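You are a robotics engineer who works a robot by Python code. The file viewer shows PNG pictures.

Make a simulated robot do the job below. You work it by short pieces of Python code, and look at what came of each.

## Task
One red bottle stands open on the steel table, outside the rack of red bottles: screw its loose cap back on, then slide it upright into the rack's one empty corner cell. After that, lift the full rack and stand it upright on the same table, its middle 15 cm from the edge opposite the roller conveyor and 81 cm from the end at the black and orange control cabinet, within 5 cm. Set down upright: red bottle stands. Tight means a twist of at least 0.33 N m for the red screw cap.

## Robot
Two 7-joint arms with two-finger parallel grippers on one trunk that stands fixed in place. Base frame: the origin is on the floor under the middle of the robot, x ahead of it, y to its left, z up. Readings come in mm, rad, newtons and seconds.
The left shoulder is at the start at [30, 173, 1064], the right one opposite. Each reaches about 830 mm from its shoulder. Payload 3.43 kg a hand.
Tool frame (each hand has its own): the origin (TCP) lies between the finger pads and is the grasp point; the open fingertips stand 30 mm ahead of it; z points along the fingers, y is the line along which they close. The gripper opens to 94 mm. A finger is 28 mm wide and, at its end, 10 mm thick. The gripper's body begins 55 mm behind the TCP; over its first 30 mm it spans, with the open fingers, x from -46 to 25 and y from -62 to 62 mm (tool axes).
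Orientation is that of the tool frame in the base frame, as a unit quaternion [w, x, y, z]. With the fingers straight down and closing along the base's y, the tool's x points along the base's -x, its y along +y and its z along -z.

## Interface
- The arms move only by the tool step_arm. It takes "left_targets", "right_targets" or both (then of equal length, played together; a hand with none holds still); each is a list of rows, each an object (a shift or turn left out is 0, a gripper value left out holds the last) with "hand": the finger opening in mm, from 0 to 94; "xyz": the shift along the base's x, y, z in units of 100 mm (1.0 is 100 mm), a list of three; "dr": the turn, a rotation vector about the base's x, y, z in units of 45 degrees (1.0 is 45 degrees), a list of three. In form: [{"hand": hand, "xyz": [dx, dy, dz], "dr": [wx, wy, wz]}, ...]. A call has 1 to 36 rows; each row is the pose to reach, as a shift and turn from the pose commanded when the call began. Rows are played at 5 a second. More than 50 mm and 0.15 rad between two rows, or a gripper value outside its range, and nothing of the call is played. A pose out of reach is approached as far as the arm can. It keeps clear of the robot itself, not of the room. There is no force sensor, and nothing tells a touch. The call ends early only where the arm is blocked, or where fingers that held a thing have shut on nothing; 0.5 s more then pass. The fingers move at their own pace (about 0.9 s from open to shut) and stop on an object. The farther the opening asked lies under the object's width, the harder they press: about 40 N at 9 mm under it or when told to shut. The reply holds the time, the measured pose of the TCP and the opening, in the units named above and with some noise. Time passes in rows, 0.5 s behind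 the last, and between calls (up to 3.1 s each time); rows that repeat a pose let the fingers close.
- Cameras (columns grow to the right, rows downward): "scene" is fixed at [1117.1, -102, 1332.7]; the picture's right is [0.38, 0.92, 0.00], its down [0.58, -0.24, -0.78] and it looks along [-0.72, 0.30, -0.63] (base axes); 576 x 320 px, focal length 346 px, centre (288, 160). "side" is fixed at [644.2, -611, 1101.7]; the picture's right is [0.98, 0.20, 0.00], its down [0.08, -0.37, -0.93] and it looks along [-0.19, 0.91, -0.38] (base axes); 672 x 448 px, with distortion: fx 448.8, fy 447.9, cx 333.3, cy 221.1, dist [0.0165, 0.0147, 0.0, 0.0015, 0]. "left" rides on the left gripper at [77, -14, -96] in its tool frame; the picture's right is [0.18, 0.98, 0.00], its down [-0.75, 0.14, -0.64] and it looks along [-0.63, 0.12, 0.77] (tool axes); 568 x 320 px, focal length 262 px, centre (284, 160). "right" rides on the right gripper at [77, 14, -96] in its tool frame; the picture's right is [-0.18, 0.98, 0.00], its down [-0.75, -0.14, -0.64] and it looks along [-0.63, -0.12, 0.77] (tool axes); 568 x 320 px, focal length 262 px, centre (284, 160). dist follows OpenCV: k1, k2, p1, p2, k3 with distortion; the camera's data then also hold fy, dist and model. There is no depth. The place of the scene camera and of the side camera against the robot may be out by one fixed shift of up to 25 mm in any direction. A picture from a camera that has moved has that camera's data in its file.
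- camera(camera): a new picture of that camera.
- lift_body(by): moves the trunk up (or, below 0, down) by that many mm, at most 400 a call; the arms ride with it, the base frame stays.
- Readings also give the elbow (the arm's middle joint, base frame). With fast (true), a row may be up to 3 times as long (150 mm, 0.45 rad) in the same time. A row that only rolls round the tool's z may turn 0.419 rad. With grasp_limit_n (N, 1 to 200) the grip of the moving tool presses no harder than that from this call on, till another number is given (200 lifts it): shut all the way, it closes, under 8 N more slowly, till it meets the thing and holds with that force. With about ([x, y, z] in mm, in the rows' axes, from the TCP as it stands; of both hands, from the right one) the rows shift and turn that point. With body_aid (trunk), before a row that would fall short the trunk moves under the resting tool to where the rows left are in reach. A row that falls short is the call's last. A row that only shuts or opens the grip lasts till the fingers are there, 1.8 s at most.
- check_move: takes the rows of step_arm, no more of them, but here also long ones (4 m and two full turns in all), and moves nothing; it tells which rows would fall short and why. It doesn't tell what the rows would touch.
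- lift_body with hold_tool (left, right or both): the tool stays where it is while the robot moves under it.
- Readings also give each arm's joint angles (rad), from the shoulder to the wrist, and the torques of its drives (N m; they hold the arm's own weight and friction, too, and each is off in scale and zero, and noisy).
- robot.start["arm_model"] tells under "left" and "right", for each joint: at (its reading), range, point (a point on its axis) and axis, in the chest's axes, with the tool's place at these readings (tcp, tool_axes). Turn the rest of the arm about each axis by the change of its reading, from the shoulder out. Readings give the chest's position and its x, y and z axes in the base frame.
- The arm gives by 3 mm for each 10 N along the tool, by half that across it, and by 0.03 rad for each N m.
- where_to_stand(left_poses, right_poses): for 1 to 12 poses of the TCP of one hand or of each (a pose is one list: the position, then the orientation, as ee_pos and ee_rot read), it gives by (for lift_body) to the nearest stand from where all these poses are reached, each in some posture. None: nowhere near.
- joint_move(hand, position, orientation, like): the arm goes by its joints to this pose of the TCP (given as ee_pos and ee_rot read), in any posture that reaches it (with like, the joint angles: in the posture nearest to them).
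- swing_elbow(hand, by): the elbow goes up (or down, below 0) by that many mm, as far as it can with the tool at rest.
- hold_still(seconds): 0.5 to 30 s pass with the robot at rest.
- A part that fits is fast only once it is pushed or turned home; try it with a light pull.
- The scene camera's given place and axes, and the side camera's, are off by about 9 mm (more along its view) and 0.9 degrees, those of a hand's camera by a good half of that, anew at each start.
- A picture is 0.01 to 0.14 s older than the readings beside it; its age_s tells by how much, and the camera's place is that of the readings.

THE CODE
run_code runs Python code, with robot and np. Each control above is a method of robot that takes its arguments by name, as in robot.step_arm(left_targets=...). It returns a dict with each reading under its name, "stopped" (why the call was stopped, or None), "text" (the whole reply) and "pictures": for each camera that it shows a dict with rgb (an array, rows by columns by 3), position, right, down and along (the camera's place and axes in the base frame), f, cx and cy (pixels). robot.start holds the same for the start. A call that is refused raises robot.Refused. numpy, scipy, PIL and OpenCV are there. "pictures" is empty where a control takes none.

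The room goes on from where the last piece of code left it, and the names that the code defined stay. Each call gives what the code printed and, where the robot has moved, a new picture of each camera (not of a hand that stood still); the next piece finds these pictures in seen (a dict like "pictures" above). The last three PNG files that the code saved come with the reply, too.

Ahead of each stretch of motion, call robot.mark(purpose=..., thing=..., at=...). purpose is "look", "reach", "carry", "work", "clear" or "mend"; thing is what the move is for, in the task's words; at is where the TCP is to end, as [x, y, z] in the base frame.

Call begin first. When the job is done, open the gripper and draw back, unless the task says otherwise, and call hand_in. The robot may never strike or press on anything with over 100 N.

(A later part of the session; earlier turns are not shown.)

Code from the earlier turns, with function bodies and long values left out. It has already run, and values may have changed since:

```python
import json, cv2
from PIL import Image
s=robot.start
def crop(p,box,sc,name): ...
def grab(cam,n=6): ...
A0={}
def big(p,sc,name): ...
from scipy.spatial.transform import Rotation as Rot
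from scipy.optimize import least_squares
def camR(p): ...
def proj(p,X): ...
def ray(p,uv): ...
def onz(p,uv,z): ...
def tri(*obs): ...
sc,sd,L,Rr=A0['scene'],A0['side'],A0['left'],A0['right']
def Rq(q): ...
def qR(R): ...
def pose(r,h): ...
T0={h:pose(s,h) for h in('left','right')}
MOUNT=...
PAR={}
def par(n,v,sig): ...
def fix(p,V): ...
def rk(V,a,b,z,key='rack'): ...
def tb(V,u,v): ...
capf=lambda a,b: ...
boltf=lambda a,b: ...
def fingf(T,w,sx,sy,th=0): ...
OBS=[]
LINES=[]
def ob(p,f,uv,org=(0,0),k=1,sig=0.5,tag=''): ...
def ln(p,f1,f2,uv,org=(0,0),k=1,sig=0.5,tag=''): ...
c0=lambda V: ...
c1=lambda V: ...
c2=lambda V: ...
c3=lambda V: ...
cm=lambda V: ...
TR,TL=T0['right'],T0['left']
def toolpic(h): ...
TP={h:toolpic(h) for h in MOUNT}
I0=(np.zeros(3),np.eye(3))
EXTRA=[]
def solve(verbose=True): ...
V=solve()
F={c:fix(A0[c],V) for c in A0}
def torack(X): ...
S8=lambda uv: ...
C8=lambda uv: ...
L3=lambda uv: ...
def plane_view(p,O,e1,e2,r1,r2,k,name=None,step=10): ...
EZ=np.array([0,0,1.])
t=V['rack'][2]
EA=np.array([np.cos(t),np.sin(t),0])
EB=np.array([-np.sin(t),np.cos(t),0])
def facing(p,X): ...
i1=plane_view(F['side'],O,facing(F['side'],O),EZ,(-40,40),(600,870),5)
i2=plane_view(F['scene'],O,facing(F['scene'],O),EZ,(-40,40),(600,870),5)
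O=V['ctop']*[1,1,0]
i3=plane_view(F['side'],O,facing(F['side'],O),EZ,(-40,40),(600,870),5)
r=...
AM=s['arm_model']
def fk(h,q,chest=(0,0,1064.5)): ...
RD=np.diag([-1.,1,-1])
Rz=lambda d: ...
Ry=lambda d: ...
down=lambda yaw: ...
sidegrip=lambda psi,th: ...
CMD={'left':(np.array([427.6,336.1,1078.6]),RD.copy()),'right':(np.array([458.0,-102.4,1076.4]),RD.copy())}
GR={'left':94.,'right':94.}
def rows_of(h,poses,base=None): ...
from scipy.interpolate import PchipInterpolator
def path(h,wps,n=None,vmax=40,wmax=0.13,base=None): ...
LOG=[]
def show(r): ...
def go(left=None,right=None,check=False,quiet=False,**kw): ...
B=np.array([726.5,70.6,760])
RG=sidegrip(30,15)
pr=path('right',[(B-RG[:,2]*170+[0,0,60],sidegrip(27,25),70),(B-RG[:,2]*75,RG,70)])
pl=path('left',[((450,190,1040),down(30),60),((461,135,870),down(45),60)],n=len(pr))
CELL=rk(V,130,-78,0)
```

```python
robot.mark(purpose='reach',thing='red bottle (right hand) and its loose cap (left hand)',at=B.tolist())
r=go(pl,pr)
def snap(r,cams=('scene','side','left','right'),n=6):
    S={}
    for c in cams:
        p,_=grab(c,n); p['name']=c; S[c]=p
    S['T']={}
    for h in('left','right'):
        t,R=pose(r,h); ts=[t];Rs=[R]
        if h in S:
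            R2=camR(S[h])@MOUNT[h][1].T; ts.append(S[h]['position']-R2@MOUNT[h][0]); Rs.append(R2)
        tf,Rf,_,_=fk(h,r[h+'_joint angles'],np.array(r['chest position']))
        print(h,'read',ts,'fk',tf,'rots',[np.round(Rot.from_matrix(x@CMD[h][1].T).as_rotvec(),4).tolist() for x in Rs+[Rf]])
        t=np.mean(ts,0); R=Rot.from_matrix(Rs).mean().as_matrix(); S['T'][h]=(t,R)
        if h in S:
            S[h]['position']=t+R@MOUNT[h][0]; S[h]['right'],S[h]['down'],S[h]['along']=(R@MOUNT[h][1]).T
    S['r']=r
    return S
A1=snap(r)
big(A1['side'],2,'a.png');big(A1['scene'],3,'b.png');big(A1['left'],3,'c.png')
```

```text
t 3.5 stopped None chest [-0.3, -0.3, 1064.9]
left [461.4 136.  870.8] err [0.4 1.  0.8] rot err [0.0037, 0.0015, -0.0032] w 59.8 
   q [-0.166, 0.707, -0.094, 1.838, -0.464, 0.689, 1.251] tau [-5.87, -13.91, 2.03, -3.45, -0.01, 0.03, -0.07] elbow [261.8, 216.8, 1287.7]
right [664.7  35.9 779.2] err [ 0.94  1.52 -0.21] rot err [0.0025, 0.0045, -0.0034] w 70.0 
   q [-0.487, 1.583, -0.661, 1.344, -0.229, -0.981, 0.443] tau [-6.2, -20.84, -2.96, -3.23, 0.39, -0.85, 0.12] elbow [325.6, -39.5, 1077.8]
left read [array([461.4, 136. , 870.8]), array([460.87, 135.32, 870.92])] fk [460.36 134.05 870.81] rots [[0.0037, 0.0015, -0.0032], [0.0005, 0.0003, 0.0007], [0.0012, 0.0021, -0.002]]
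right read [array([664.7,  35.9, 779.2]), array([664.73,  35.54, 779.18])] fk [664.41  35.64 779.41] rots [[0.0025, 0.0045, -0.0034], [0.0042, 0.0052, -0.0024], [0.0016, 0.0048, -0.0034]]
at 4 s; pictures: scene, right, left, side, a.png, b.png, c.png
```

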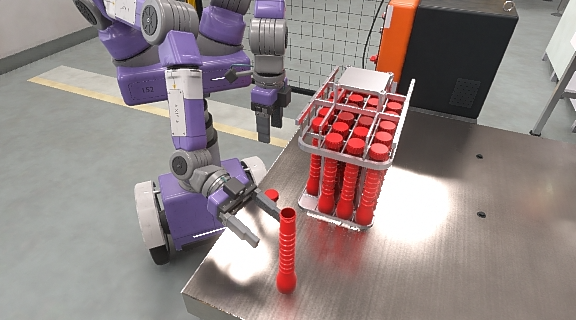

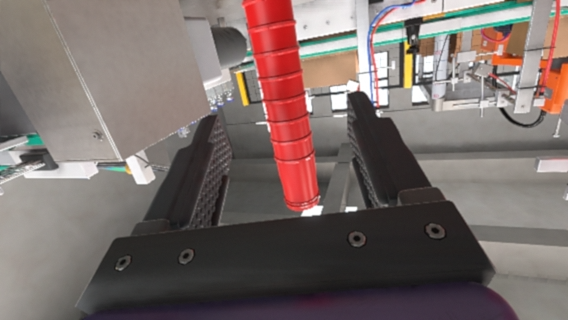

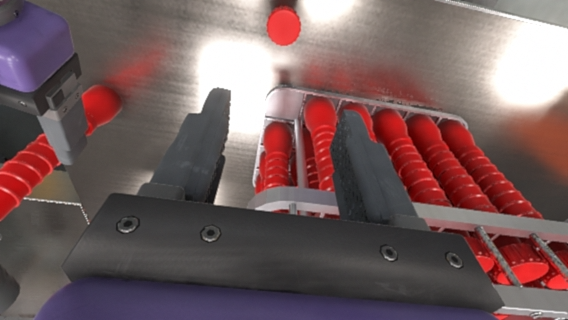

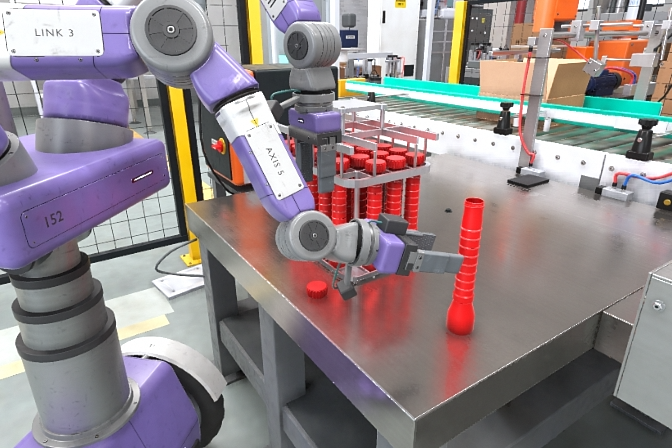

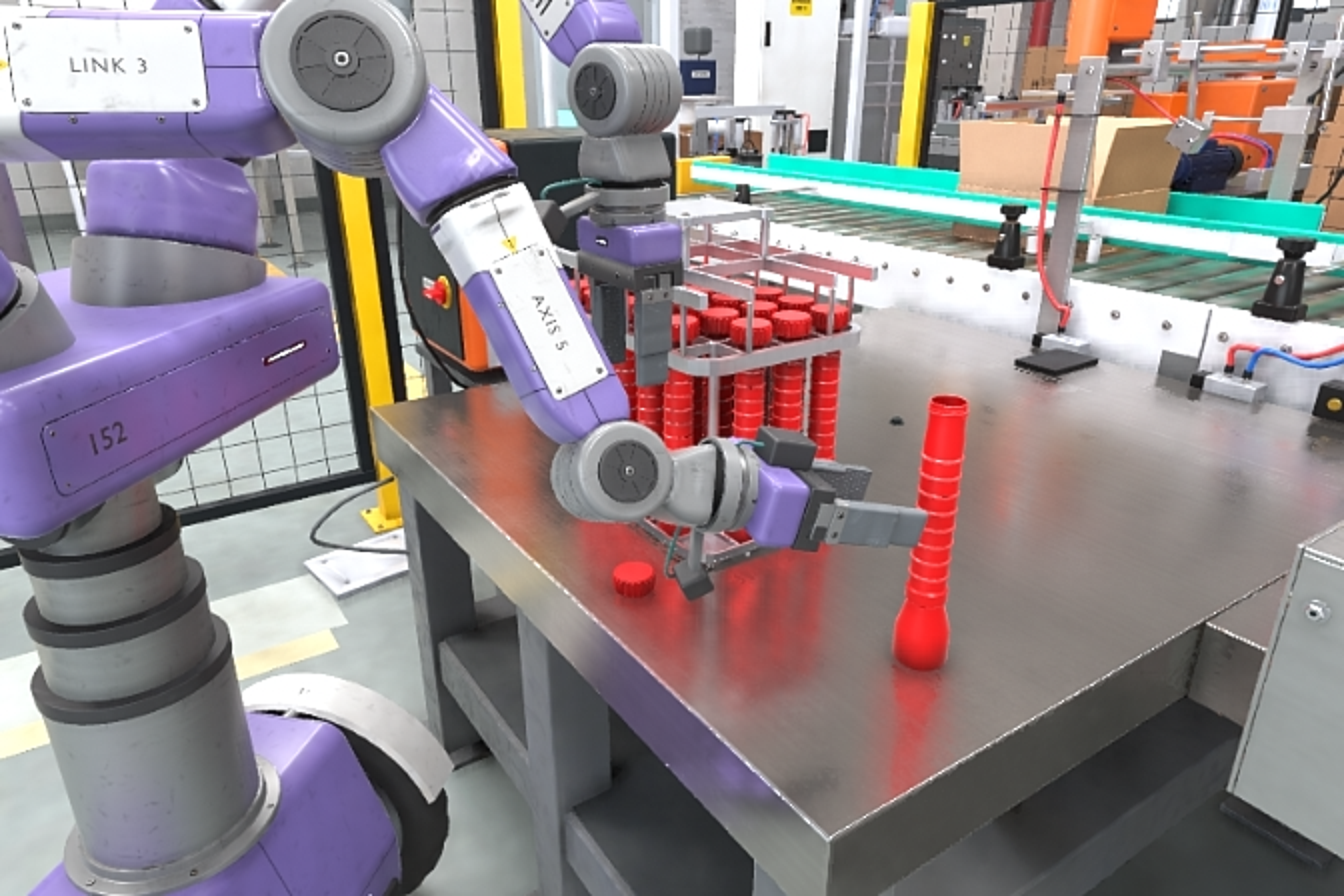

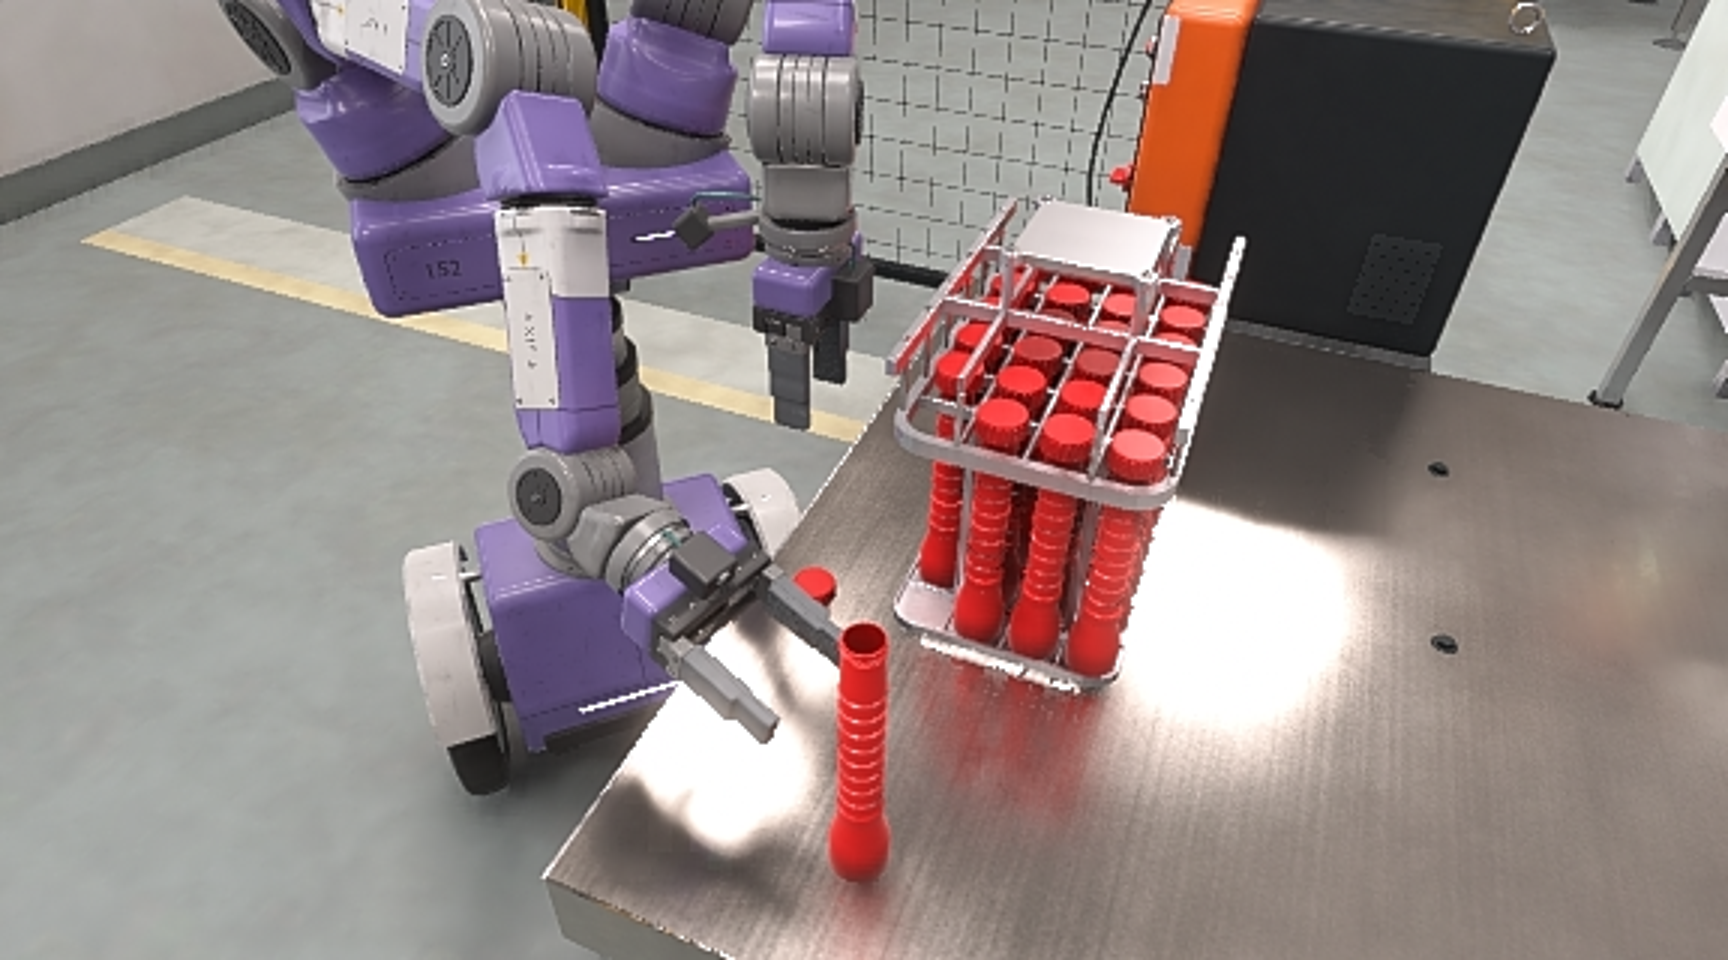

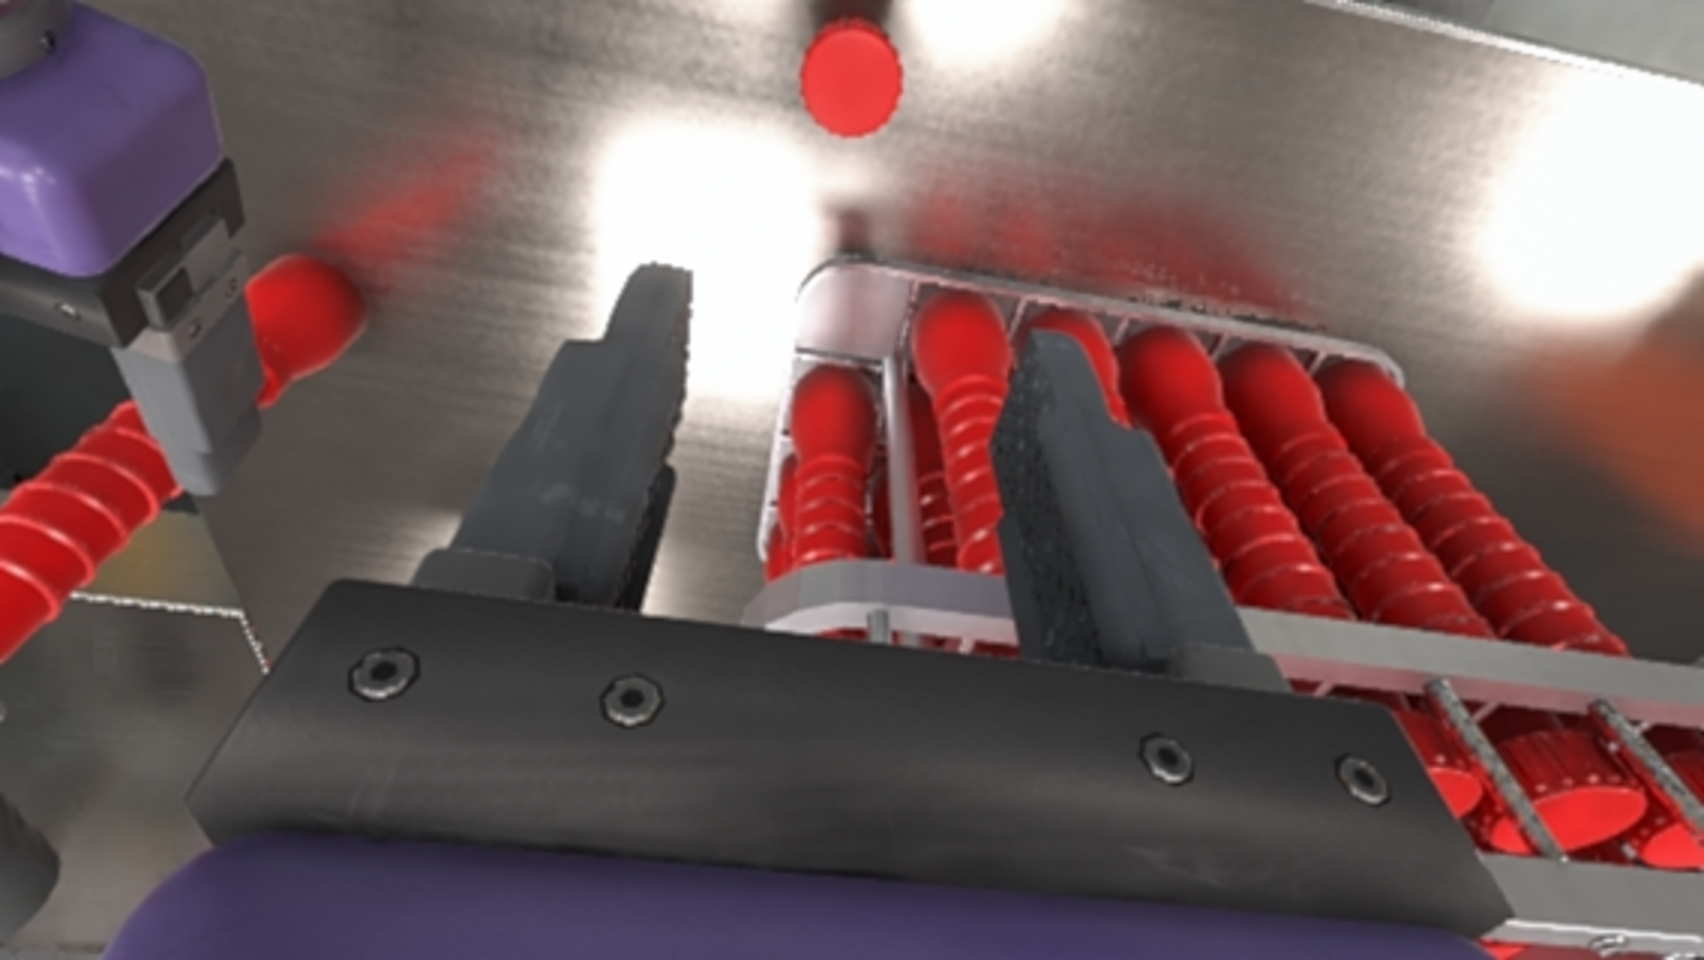

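```python
def circ(c,r,n=48,R=np.eye(3)):
    t=np.linspace(0,2*np.pi,n+1); return np.array(c)+(np.stack([np.cos(t),np.sin(t),0*t],1)*r)@R.T
def ov(p,box,k,curves,name=None,col=(0,255,0)):
    q=fix(p,V); x0,y0,x1,y1=box
    im=np.array(Image.fromarray(p['rgb'][y0:y1,x0:x1]).resize(((x1-x0)*k,(y1-y0)*k),Image.BICUBIC))
    for c in curves:
        c=np.atleast_2d(c)
        if ((c-q['position'])@q['along']).min()<5: continue
        uv=((proj(q,c)-[x0,y0])*k-.5)
        if len(uv)==1: cv2.circle(im,tuple(np.round(uv[0]).astype(int).tolist()),2,col,-1)
        else: cv2.polylines(im,[np.round(uv*16).astype(np.int32)],False,col,1,cv2.LINE_AA,4)
    if name: Image.fromarray(im).save(name)
    return im
def tips(T,w):
    return [np.array([fingf(T,w,sx,sy,th)(V) for sx,th in((1,0),(-1,0),(-1,1),(1,1),(1,0))]) for sy in(-1,1)]
bt=V['btop']
cur=tips(A1['T']['left'],60)+tips(A1['T']['right'],70)+[circ(V['ctop'],19.5),circ(bt,14)]+[circ([bt[0],bt[1],z],16) for z in(808.5,762.5,716.5)]
ov(A1['side'],(290,150,500,290),7,cur,'a.png');ov(A1['scene'],(220,100,320,260),8,cur,'b.png')
i1=ov(A1['left'],(200,0,380,220),4,cur);i2=ov(A1['right'],(200,0,380,220),4,cur);Image.fromarray(np.hstack([i1,i2])).save('c.png')
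```

```text
at 4 s; pictures: a.png, b.png, c.png
```

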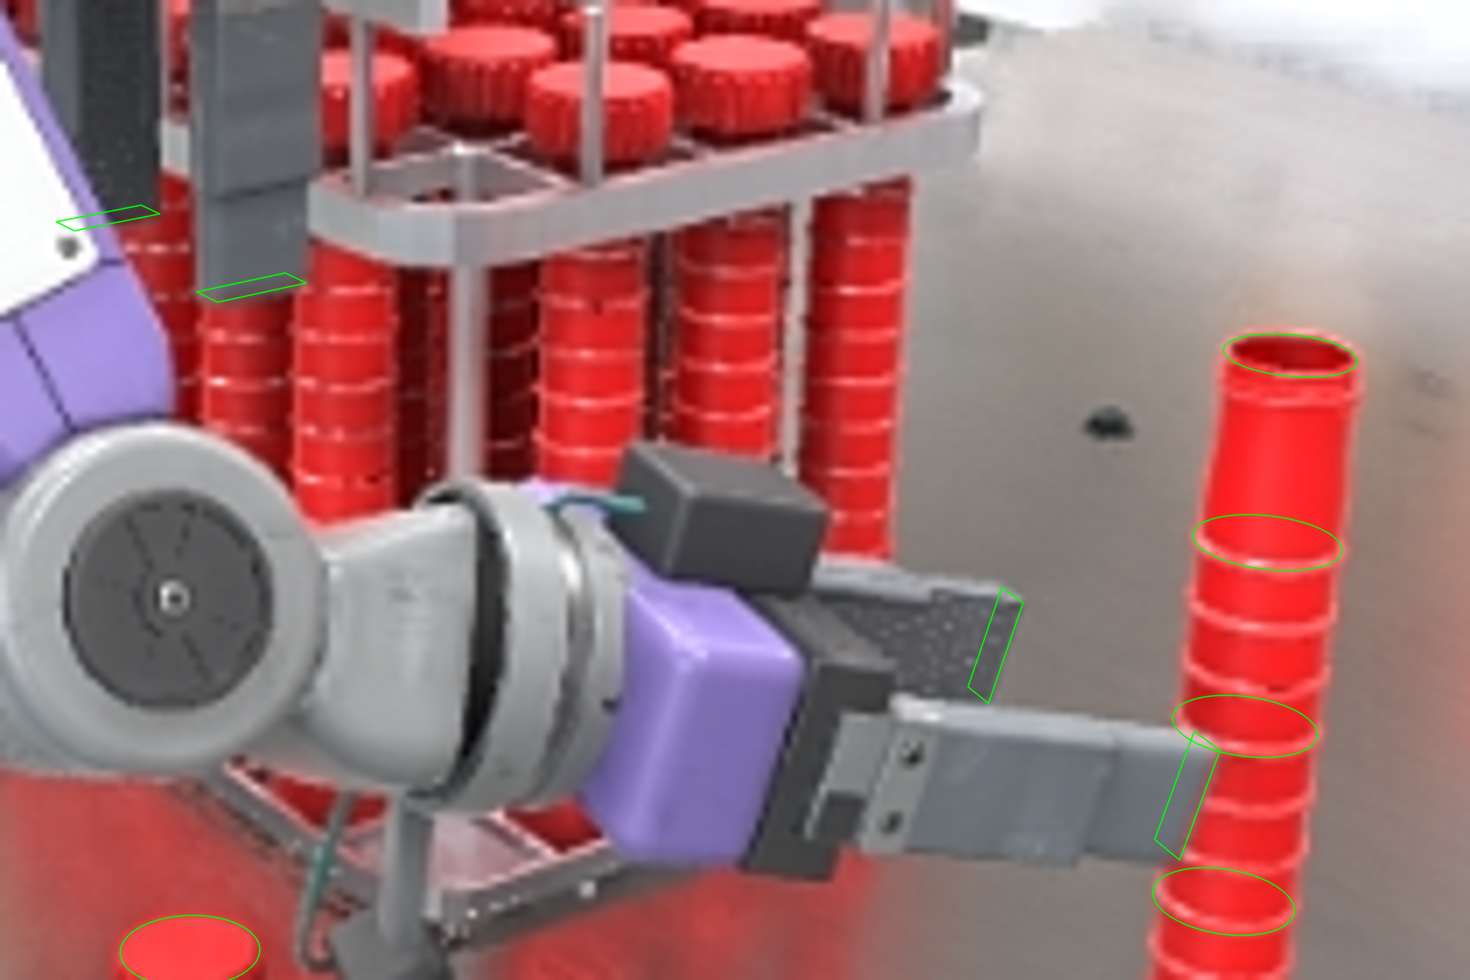

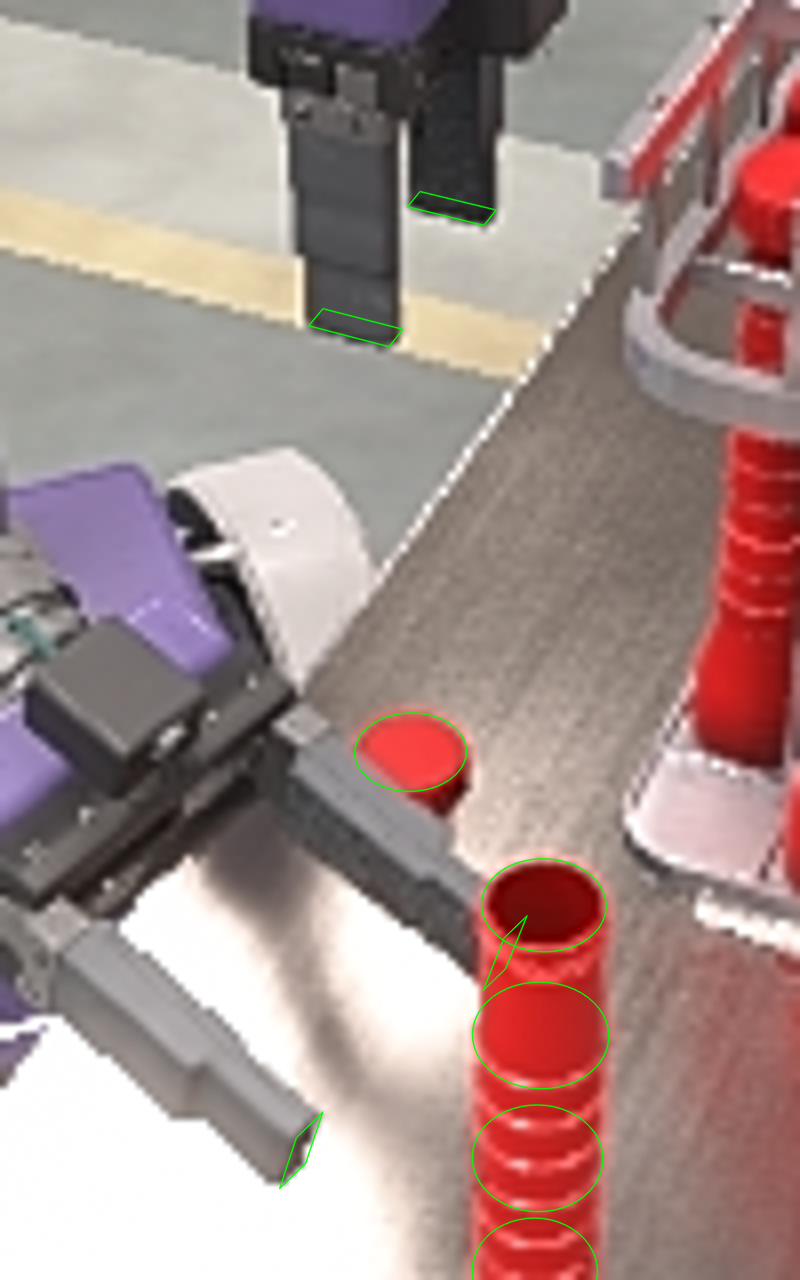

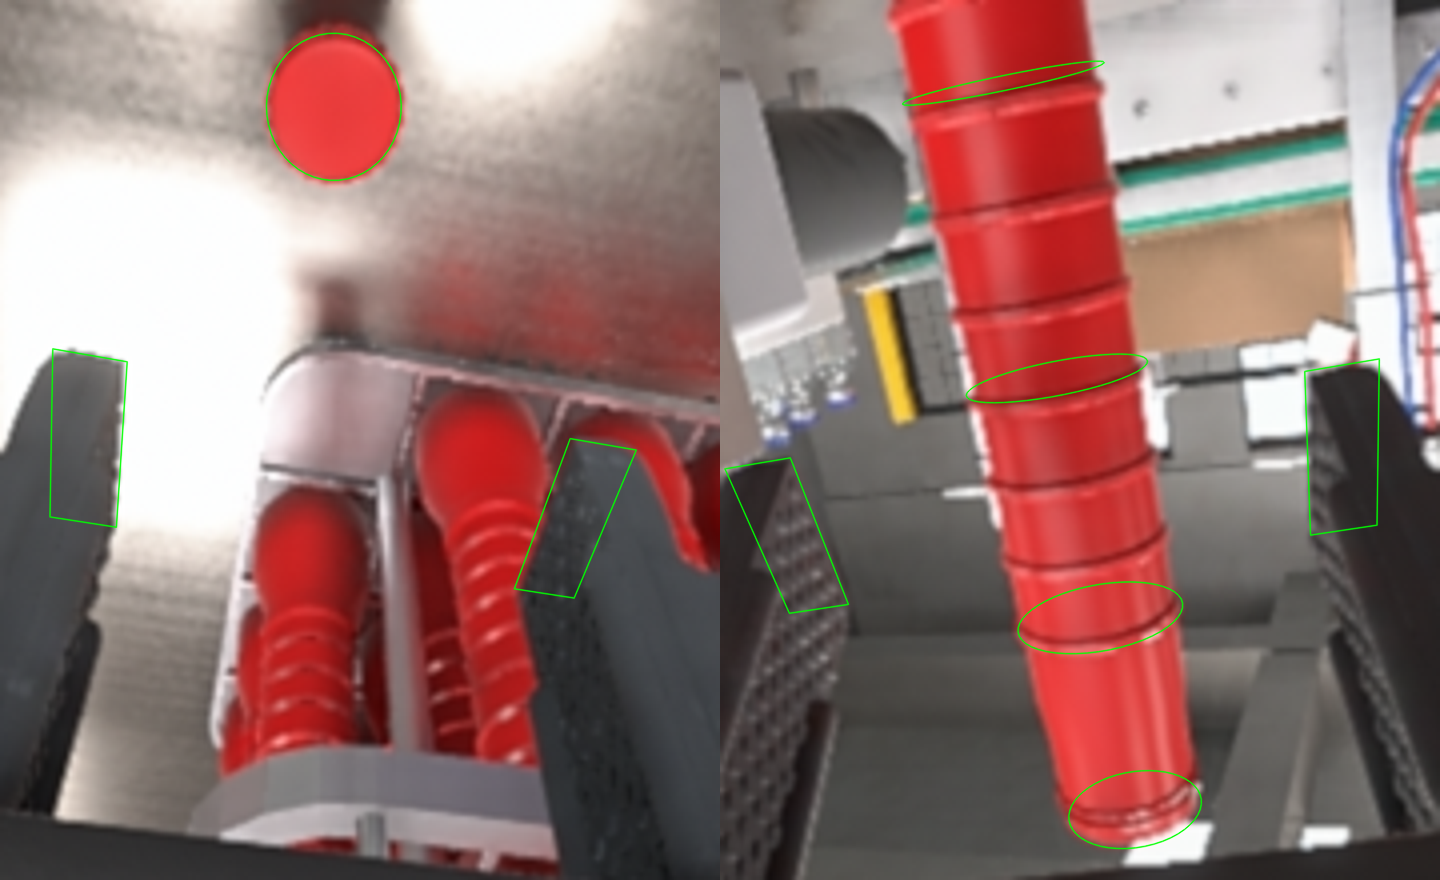

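```python
T1=A1['T']
ob(A1['left'],lambda V:V['ctop'],(335,109),(200,0),4,.4,'ctop')
bax=lambda z:(lambda V:np.array([V['btop'][0],V['btop'][1],z]))
ln(A1['right'],bax(700),bax(850),(1005-720,108),(200,0),4,.6);ln(A1['right'],bax(700),bax(850),(1097-720,620),(200,0),4,.6)
ob(A1['side'],fingf(T1['left'],60,0,-1,1),(262,297),(290,150),7,.6,'f1');ob(A1['side'],fingf(T1['right'],70,-1,1),(1022,601),(290,150),7,.6,'f1');ob(A1['side'],fingf(T1['right'],70,-1,-1,1),(1217,747),(290,150),7,.6,'f1')
ob(A1['scene'],fingf(T1['left'],60,0,-1,1),(349,339),(220,100),8,.5,'f1');ob(A1['scene'],fingf(T1['left'],60,0,1,0),(447,217),(220,100),8,.5,'f1');ob(A1['scene'],fingf(T1['right'],70,0,-1,.5),(299,1150),(220,100),8,.5,'f1')
V=solve()
B=np.array([*V['btop'][:2],760]); CAP=V['ctop'].copy(); ZT=V['tab'][2]
tl=np.array([CAP[0],CAP[1]-.3,ZT+34.5-.8]); tr=B-[.9,1.3,0]
assert np.linalg.norm(B[:2]-[726.5,70.6])<3 and np.linalg.norm(tl-[461,134.5,654])<3
robot.mark(purpose='reach',thing='red bottle (right hand) and its loose cap (left hand)',at=tl.tolist())
pl=path('left',[(tl,down(45))],vmax=32); pr=path('right',[(tr,RG)],n=len(pl))
r=go(pl,pr)
A2=snap(r)
bt=V['btop']
cur=tips(A2['T']['left'],60)+tips(A2['T']['right'],70)+[circ(V['ctop'],19.5),circ(bt,14)]+[circ([bt[0],bt[1],z],16) for z in(808.5,762.5,716.5)]
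ov(A2['side'],(280,170,510,320),6,cur,'a.png')
i1=ov(A2['left'],(180,0,400,220),4,cur);i2=ov(A2['right'],(180,0,400,220),4,cur);Image.fromarray(np.hstack([i1,i2])).save('c.png')
```

```text
scene_t [1.9482, 12.0253, 10.8453] +- [2.566, 2.5054, 1.4262]
scene_r [-0.0005, 0.0125, -0.011] +- [0.0032, 0.0032, 0.0019]
side_t [-2.83, 12.7801, 8.0752] +- [1.3769, 1.272, 1.3999]
side_r [0.0004, 0.0089, 0.0078] +- [0.0015, 0.0018, 0.0019]
left_t [-0.356, 1.5688, -0.9696] +- [0.6122, 0.7448, 1.0225]
left_r [0.0035, 0.0, -0.0026] +- [0.0028, 0.0025, 0.0029]
right_t [-0.0307, -1.0206, -1.8526] +- [0.7525, 0.8225, 1.3025]
right_r [-0.0018, 0.0016, -0.0013] +- [0.0034, 0.0035, 0.0036]
rack [482.523, 367.4654, -0.7876] +- [0.5758, 0.5567, 0.0031]
pitch [52.0084, 51.7309] +- [0.1756, 0.1939]
zcap [858.8311] +- [0.7049]
bolt [51.9284, 51.7993, 955.9745] +- [0.444, 0.4343, 0.8409]
tab [657.7043, -148.0231, 619.9289, -0.7906, 1006.9295] +- [1.1558, 1.1439, 1.5723, 0.0027, 5.3781]
fing [13.0747, 29.9448, 9.6328] +- [0.2992, 0.5244, 0.8209]
btop [726.9108, 70.2595, 853.077] +- [0.8266, 0.6269, 0.979]
ctop [460.7351, 134.6791, 636.059] +- [0.6624, 0.8001, 1.4957]
('scene', 'line', array([-0.96]), 0.5)
cost 26.43708141107094
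t 5.7 stopped None chest [0.7, 0.0, 1063.5]
left [460.1 133.5 653.3] err [-0.64 -0.88 -0.33] rot err [0.0037, 0.0015, -0.0032] w 59.8 
   q [-0.077, 1.258, -0.195, 1.62, -0.553, 0.321, 1.332] tau [-6.96, -16.15, 0.99, -1.92, -0.08, -0.08, -0.02] elbow [346.8, 180.7, 1130.8]
right [725.1  69.8 760.1] err [-0.91  0.84  0.1 ] rot err [0.0002, 0.0067, -0.0047] w 70.0 
   q [-0.36, 1.761, -0.644, 0.817, -0.283, -0.672, 0.51] tau [-6.5, -22.23, -2.42, -4.72, 0.4, -1.02, 0.07] elbow [329.3, -60.0, 1010.6]
left read [array([460.1, 133.5, 653.3]), array([460.02, 134.12, 652.34])] fk [461.83 132.73 653.53] rots [[0.0037, 0.0015, -0.0032], [0.0006, 0.0022, 0.0003], [0.0019, 0.0007, 0.0004]]
right read [array([725.1,  69.8, 760.1]), array([724.42,  68.71, 760.62])] fk [725.49  69.56 760.35] rots [[0.0002, 0.0067, -0.0047], [0.001, 0.0063, -0.0033], [0.0, 0.0067, -0.0041]]
at 6 s; pictures: scene, right, left, side, a.png, c.png
```

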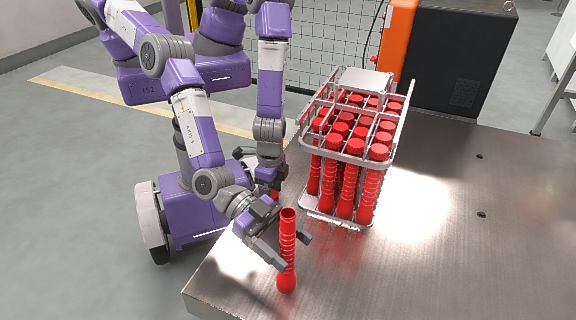

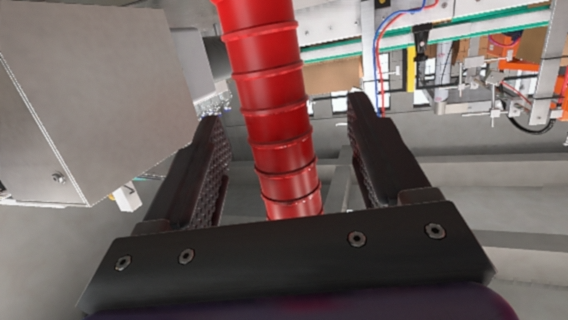

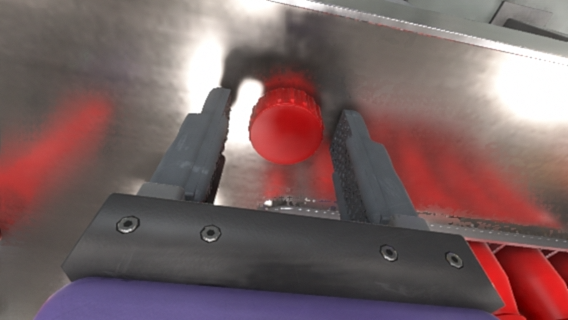

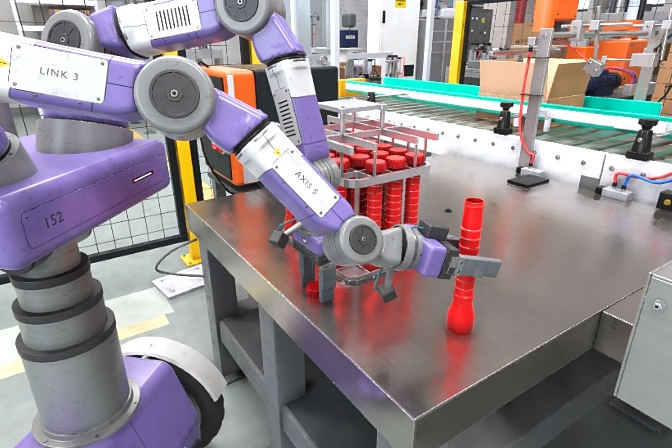

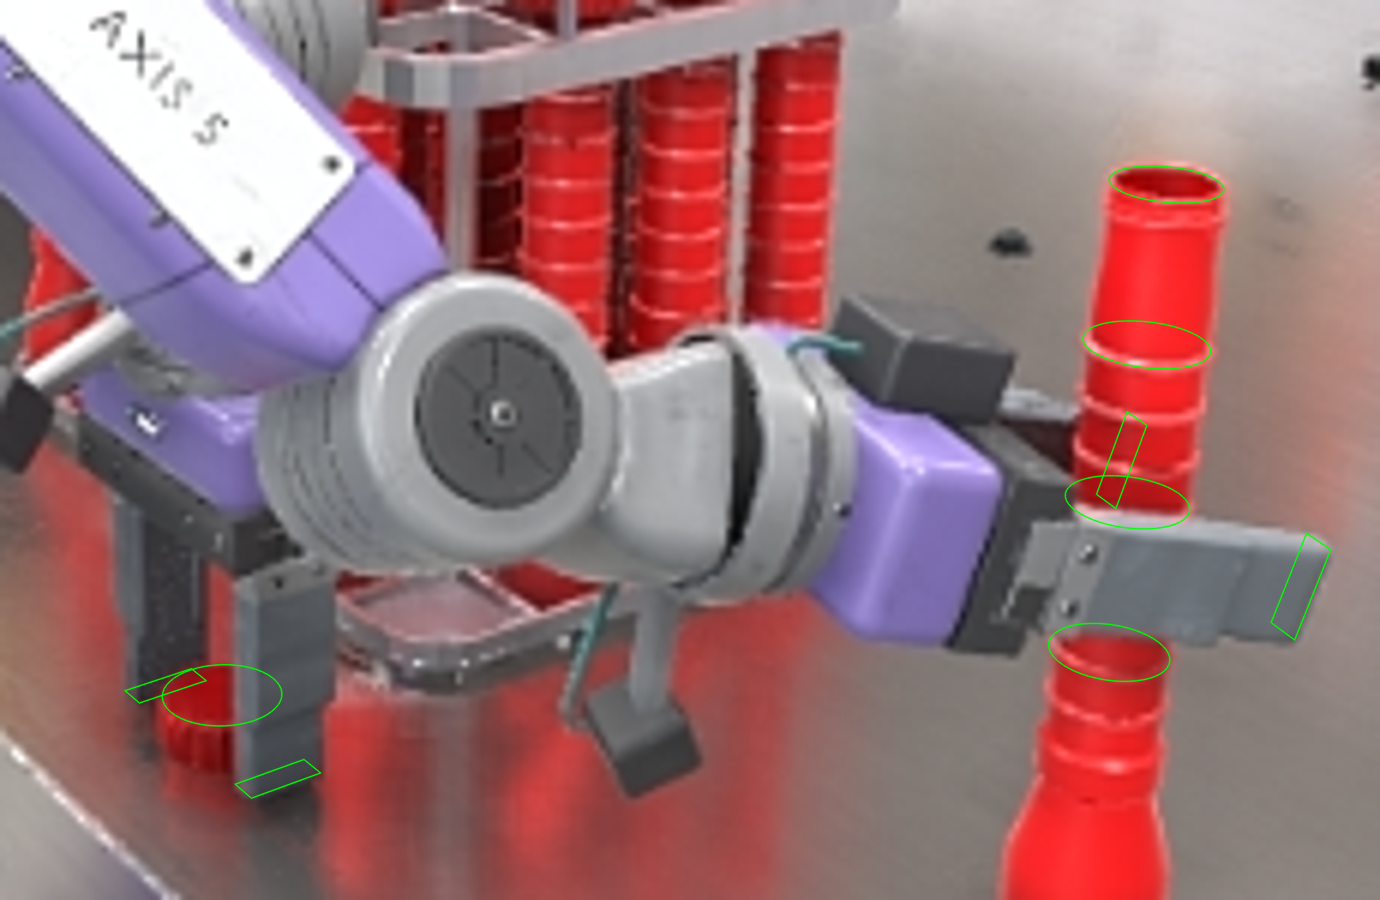

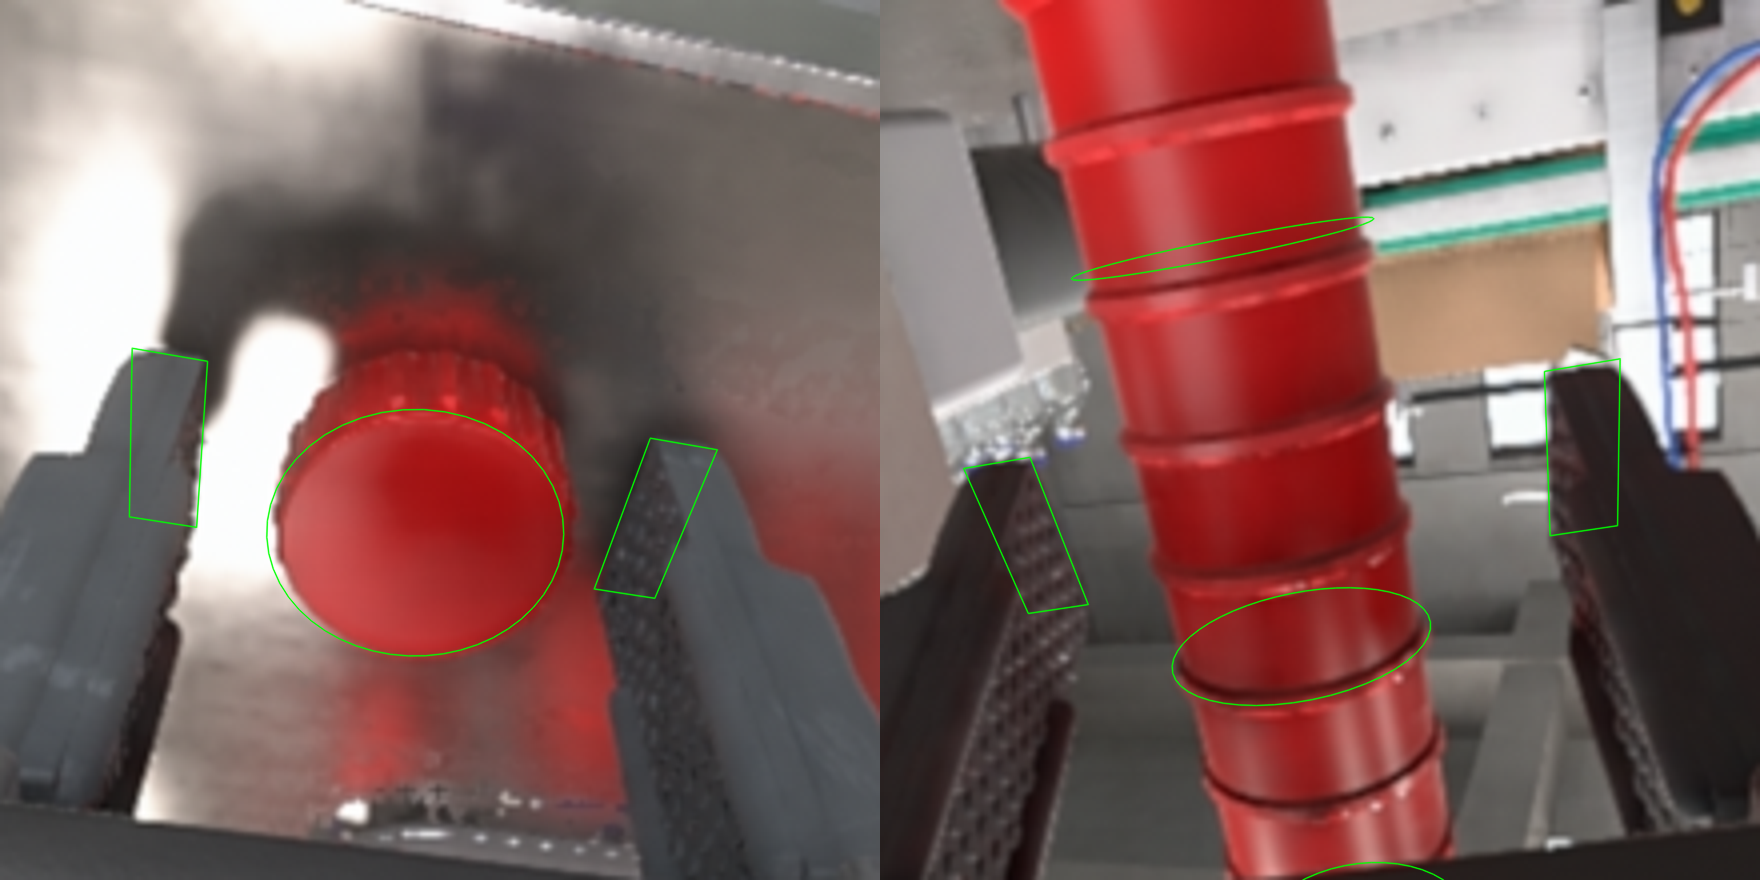

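```python
pl_=CMD['left'][0]+[.85,.85,1.0]; pr_=CMD['right'][0]+[.8,.6,0]
r=go([(pl_,down(45),46),(pl_,down(45),0)],[(pr_,RG,42),(pr_,RG,0)])
A3=snap(r)
tl_,Rl_=A3['T']['left']; tr_,Rr_=A3['T']['right']
cur=tips(A3['T']['left'],r['left_width'])+tips(A3['T']['right'],r['right_width'])+[circ(tl_+Rl_@[0,0,18],19,R=Rl_),circ(bt,14)]+[circ([bt[0],bt[1],z],16) for z in(808.5,762.5,716.5)]
ov(A3['side'],(280,170,510,350),6,cur,'a.png')
i1=ov(A3['left'],(180,0,400,220),4,cur);i2=ov(A3['right'],(180,0,400,220),4,cur);Image.fromarray(np.hstack([i1,i2])).save('c.png')
```

```text
t 7.0 stopped None chest [0.7, 0.0, 1063.5]
left [460.8 135.3 655.5] err [-0.79  0.07  0.87] rot err [0.0037, 0.0015, -0.0032] w 37.6 
   q [-0.073, 1.251, -0.194, 1.623, -0.553, 0.325, 1.326] tau [-6.25, -15.6, 1.38, -2.15, -0.07, -0.01, -0.04] elbow [347.8, 178.6, 1136.0]
right [726.2  68.9 760.3] err [-0.61 -0.66  0.3 ] rot err [0.0001, -0.0036, -0.0044] w 31.4 
   q [-0.354, 1.77, -0.646, 0.799, -0.278, -0.67, 0.501] tau [-6.28, -22.2, -2.07, -5.01, 0.32, -0.96, 0.16] elbow [328.7, -59.6, 1008.4]
left read [array([460.8, 135.3, 655.5]), array([460.53, 134.03, 656.72])] fk [462.06 135.03 655.5 ] rots [[0.0037, 0.0015, -0.0032], [0.002, 0.0025, -0.0003], [0.0025, 0.0019, -0.0003]]
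right read [array([726.2,  68.9, 760.3]), array([725.91,  70.19, 760.83])] fk [726.86  69.53 759.79] rots [[0.0001, -0.0036, -0.0044], [-0.0007, -0.0012, -0.0023], [-0.0032, -0.0024, -0.0033]]
at 7 s; pictures: scene, right, left, side, a.png, c.png
```

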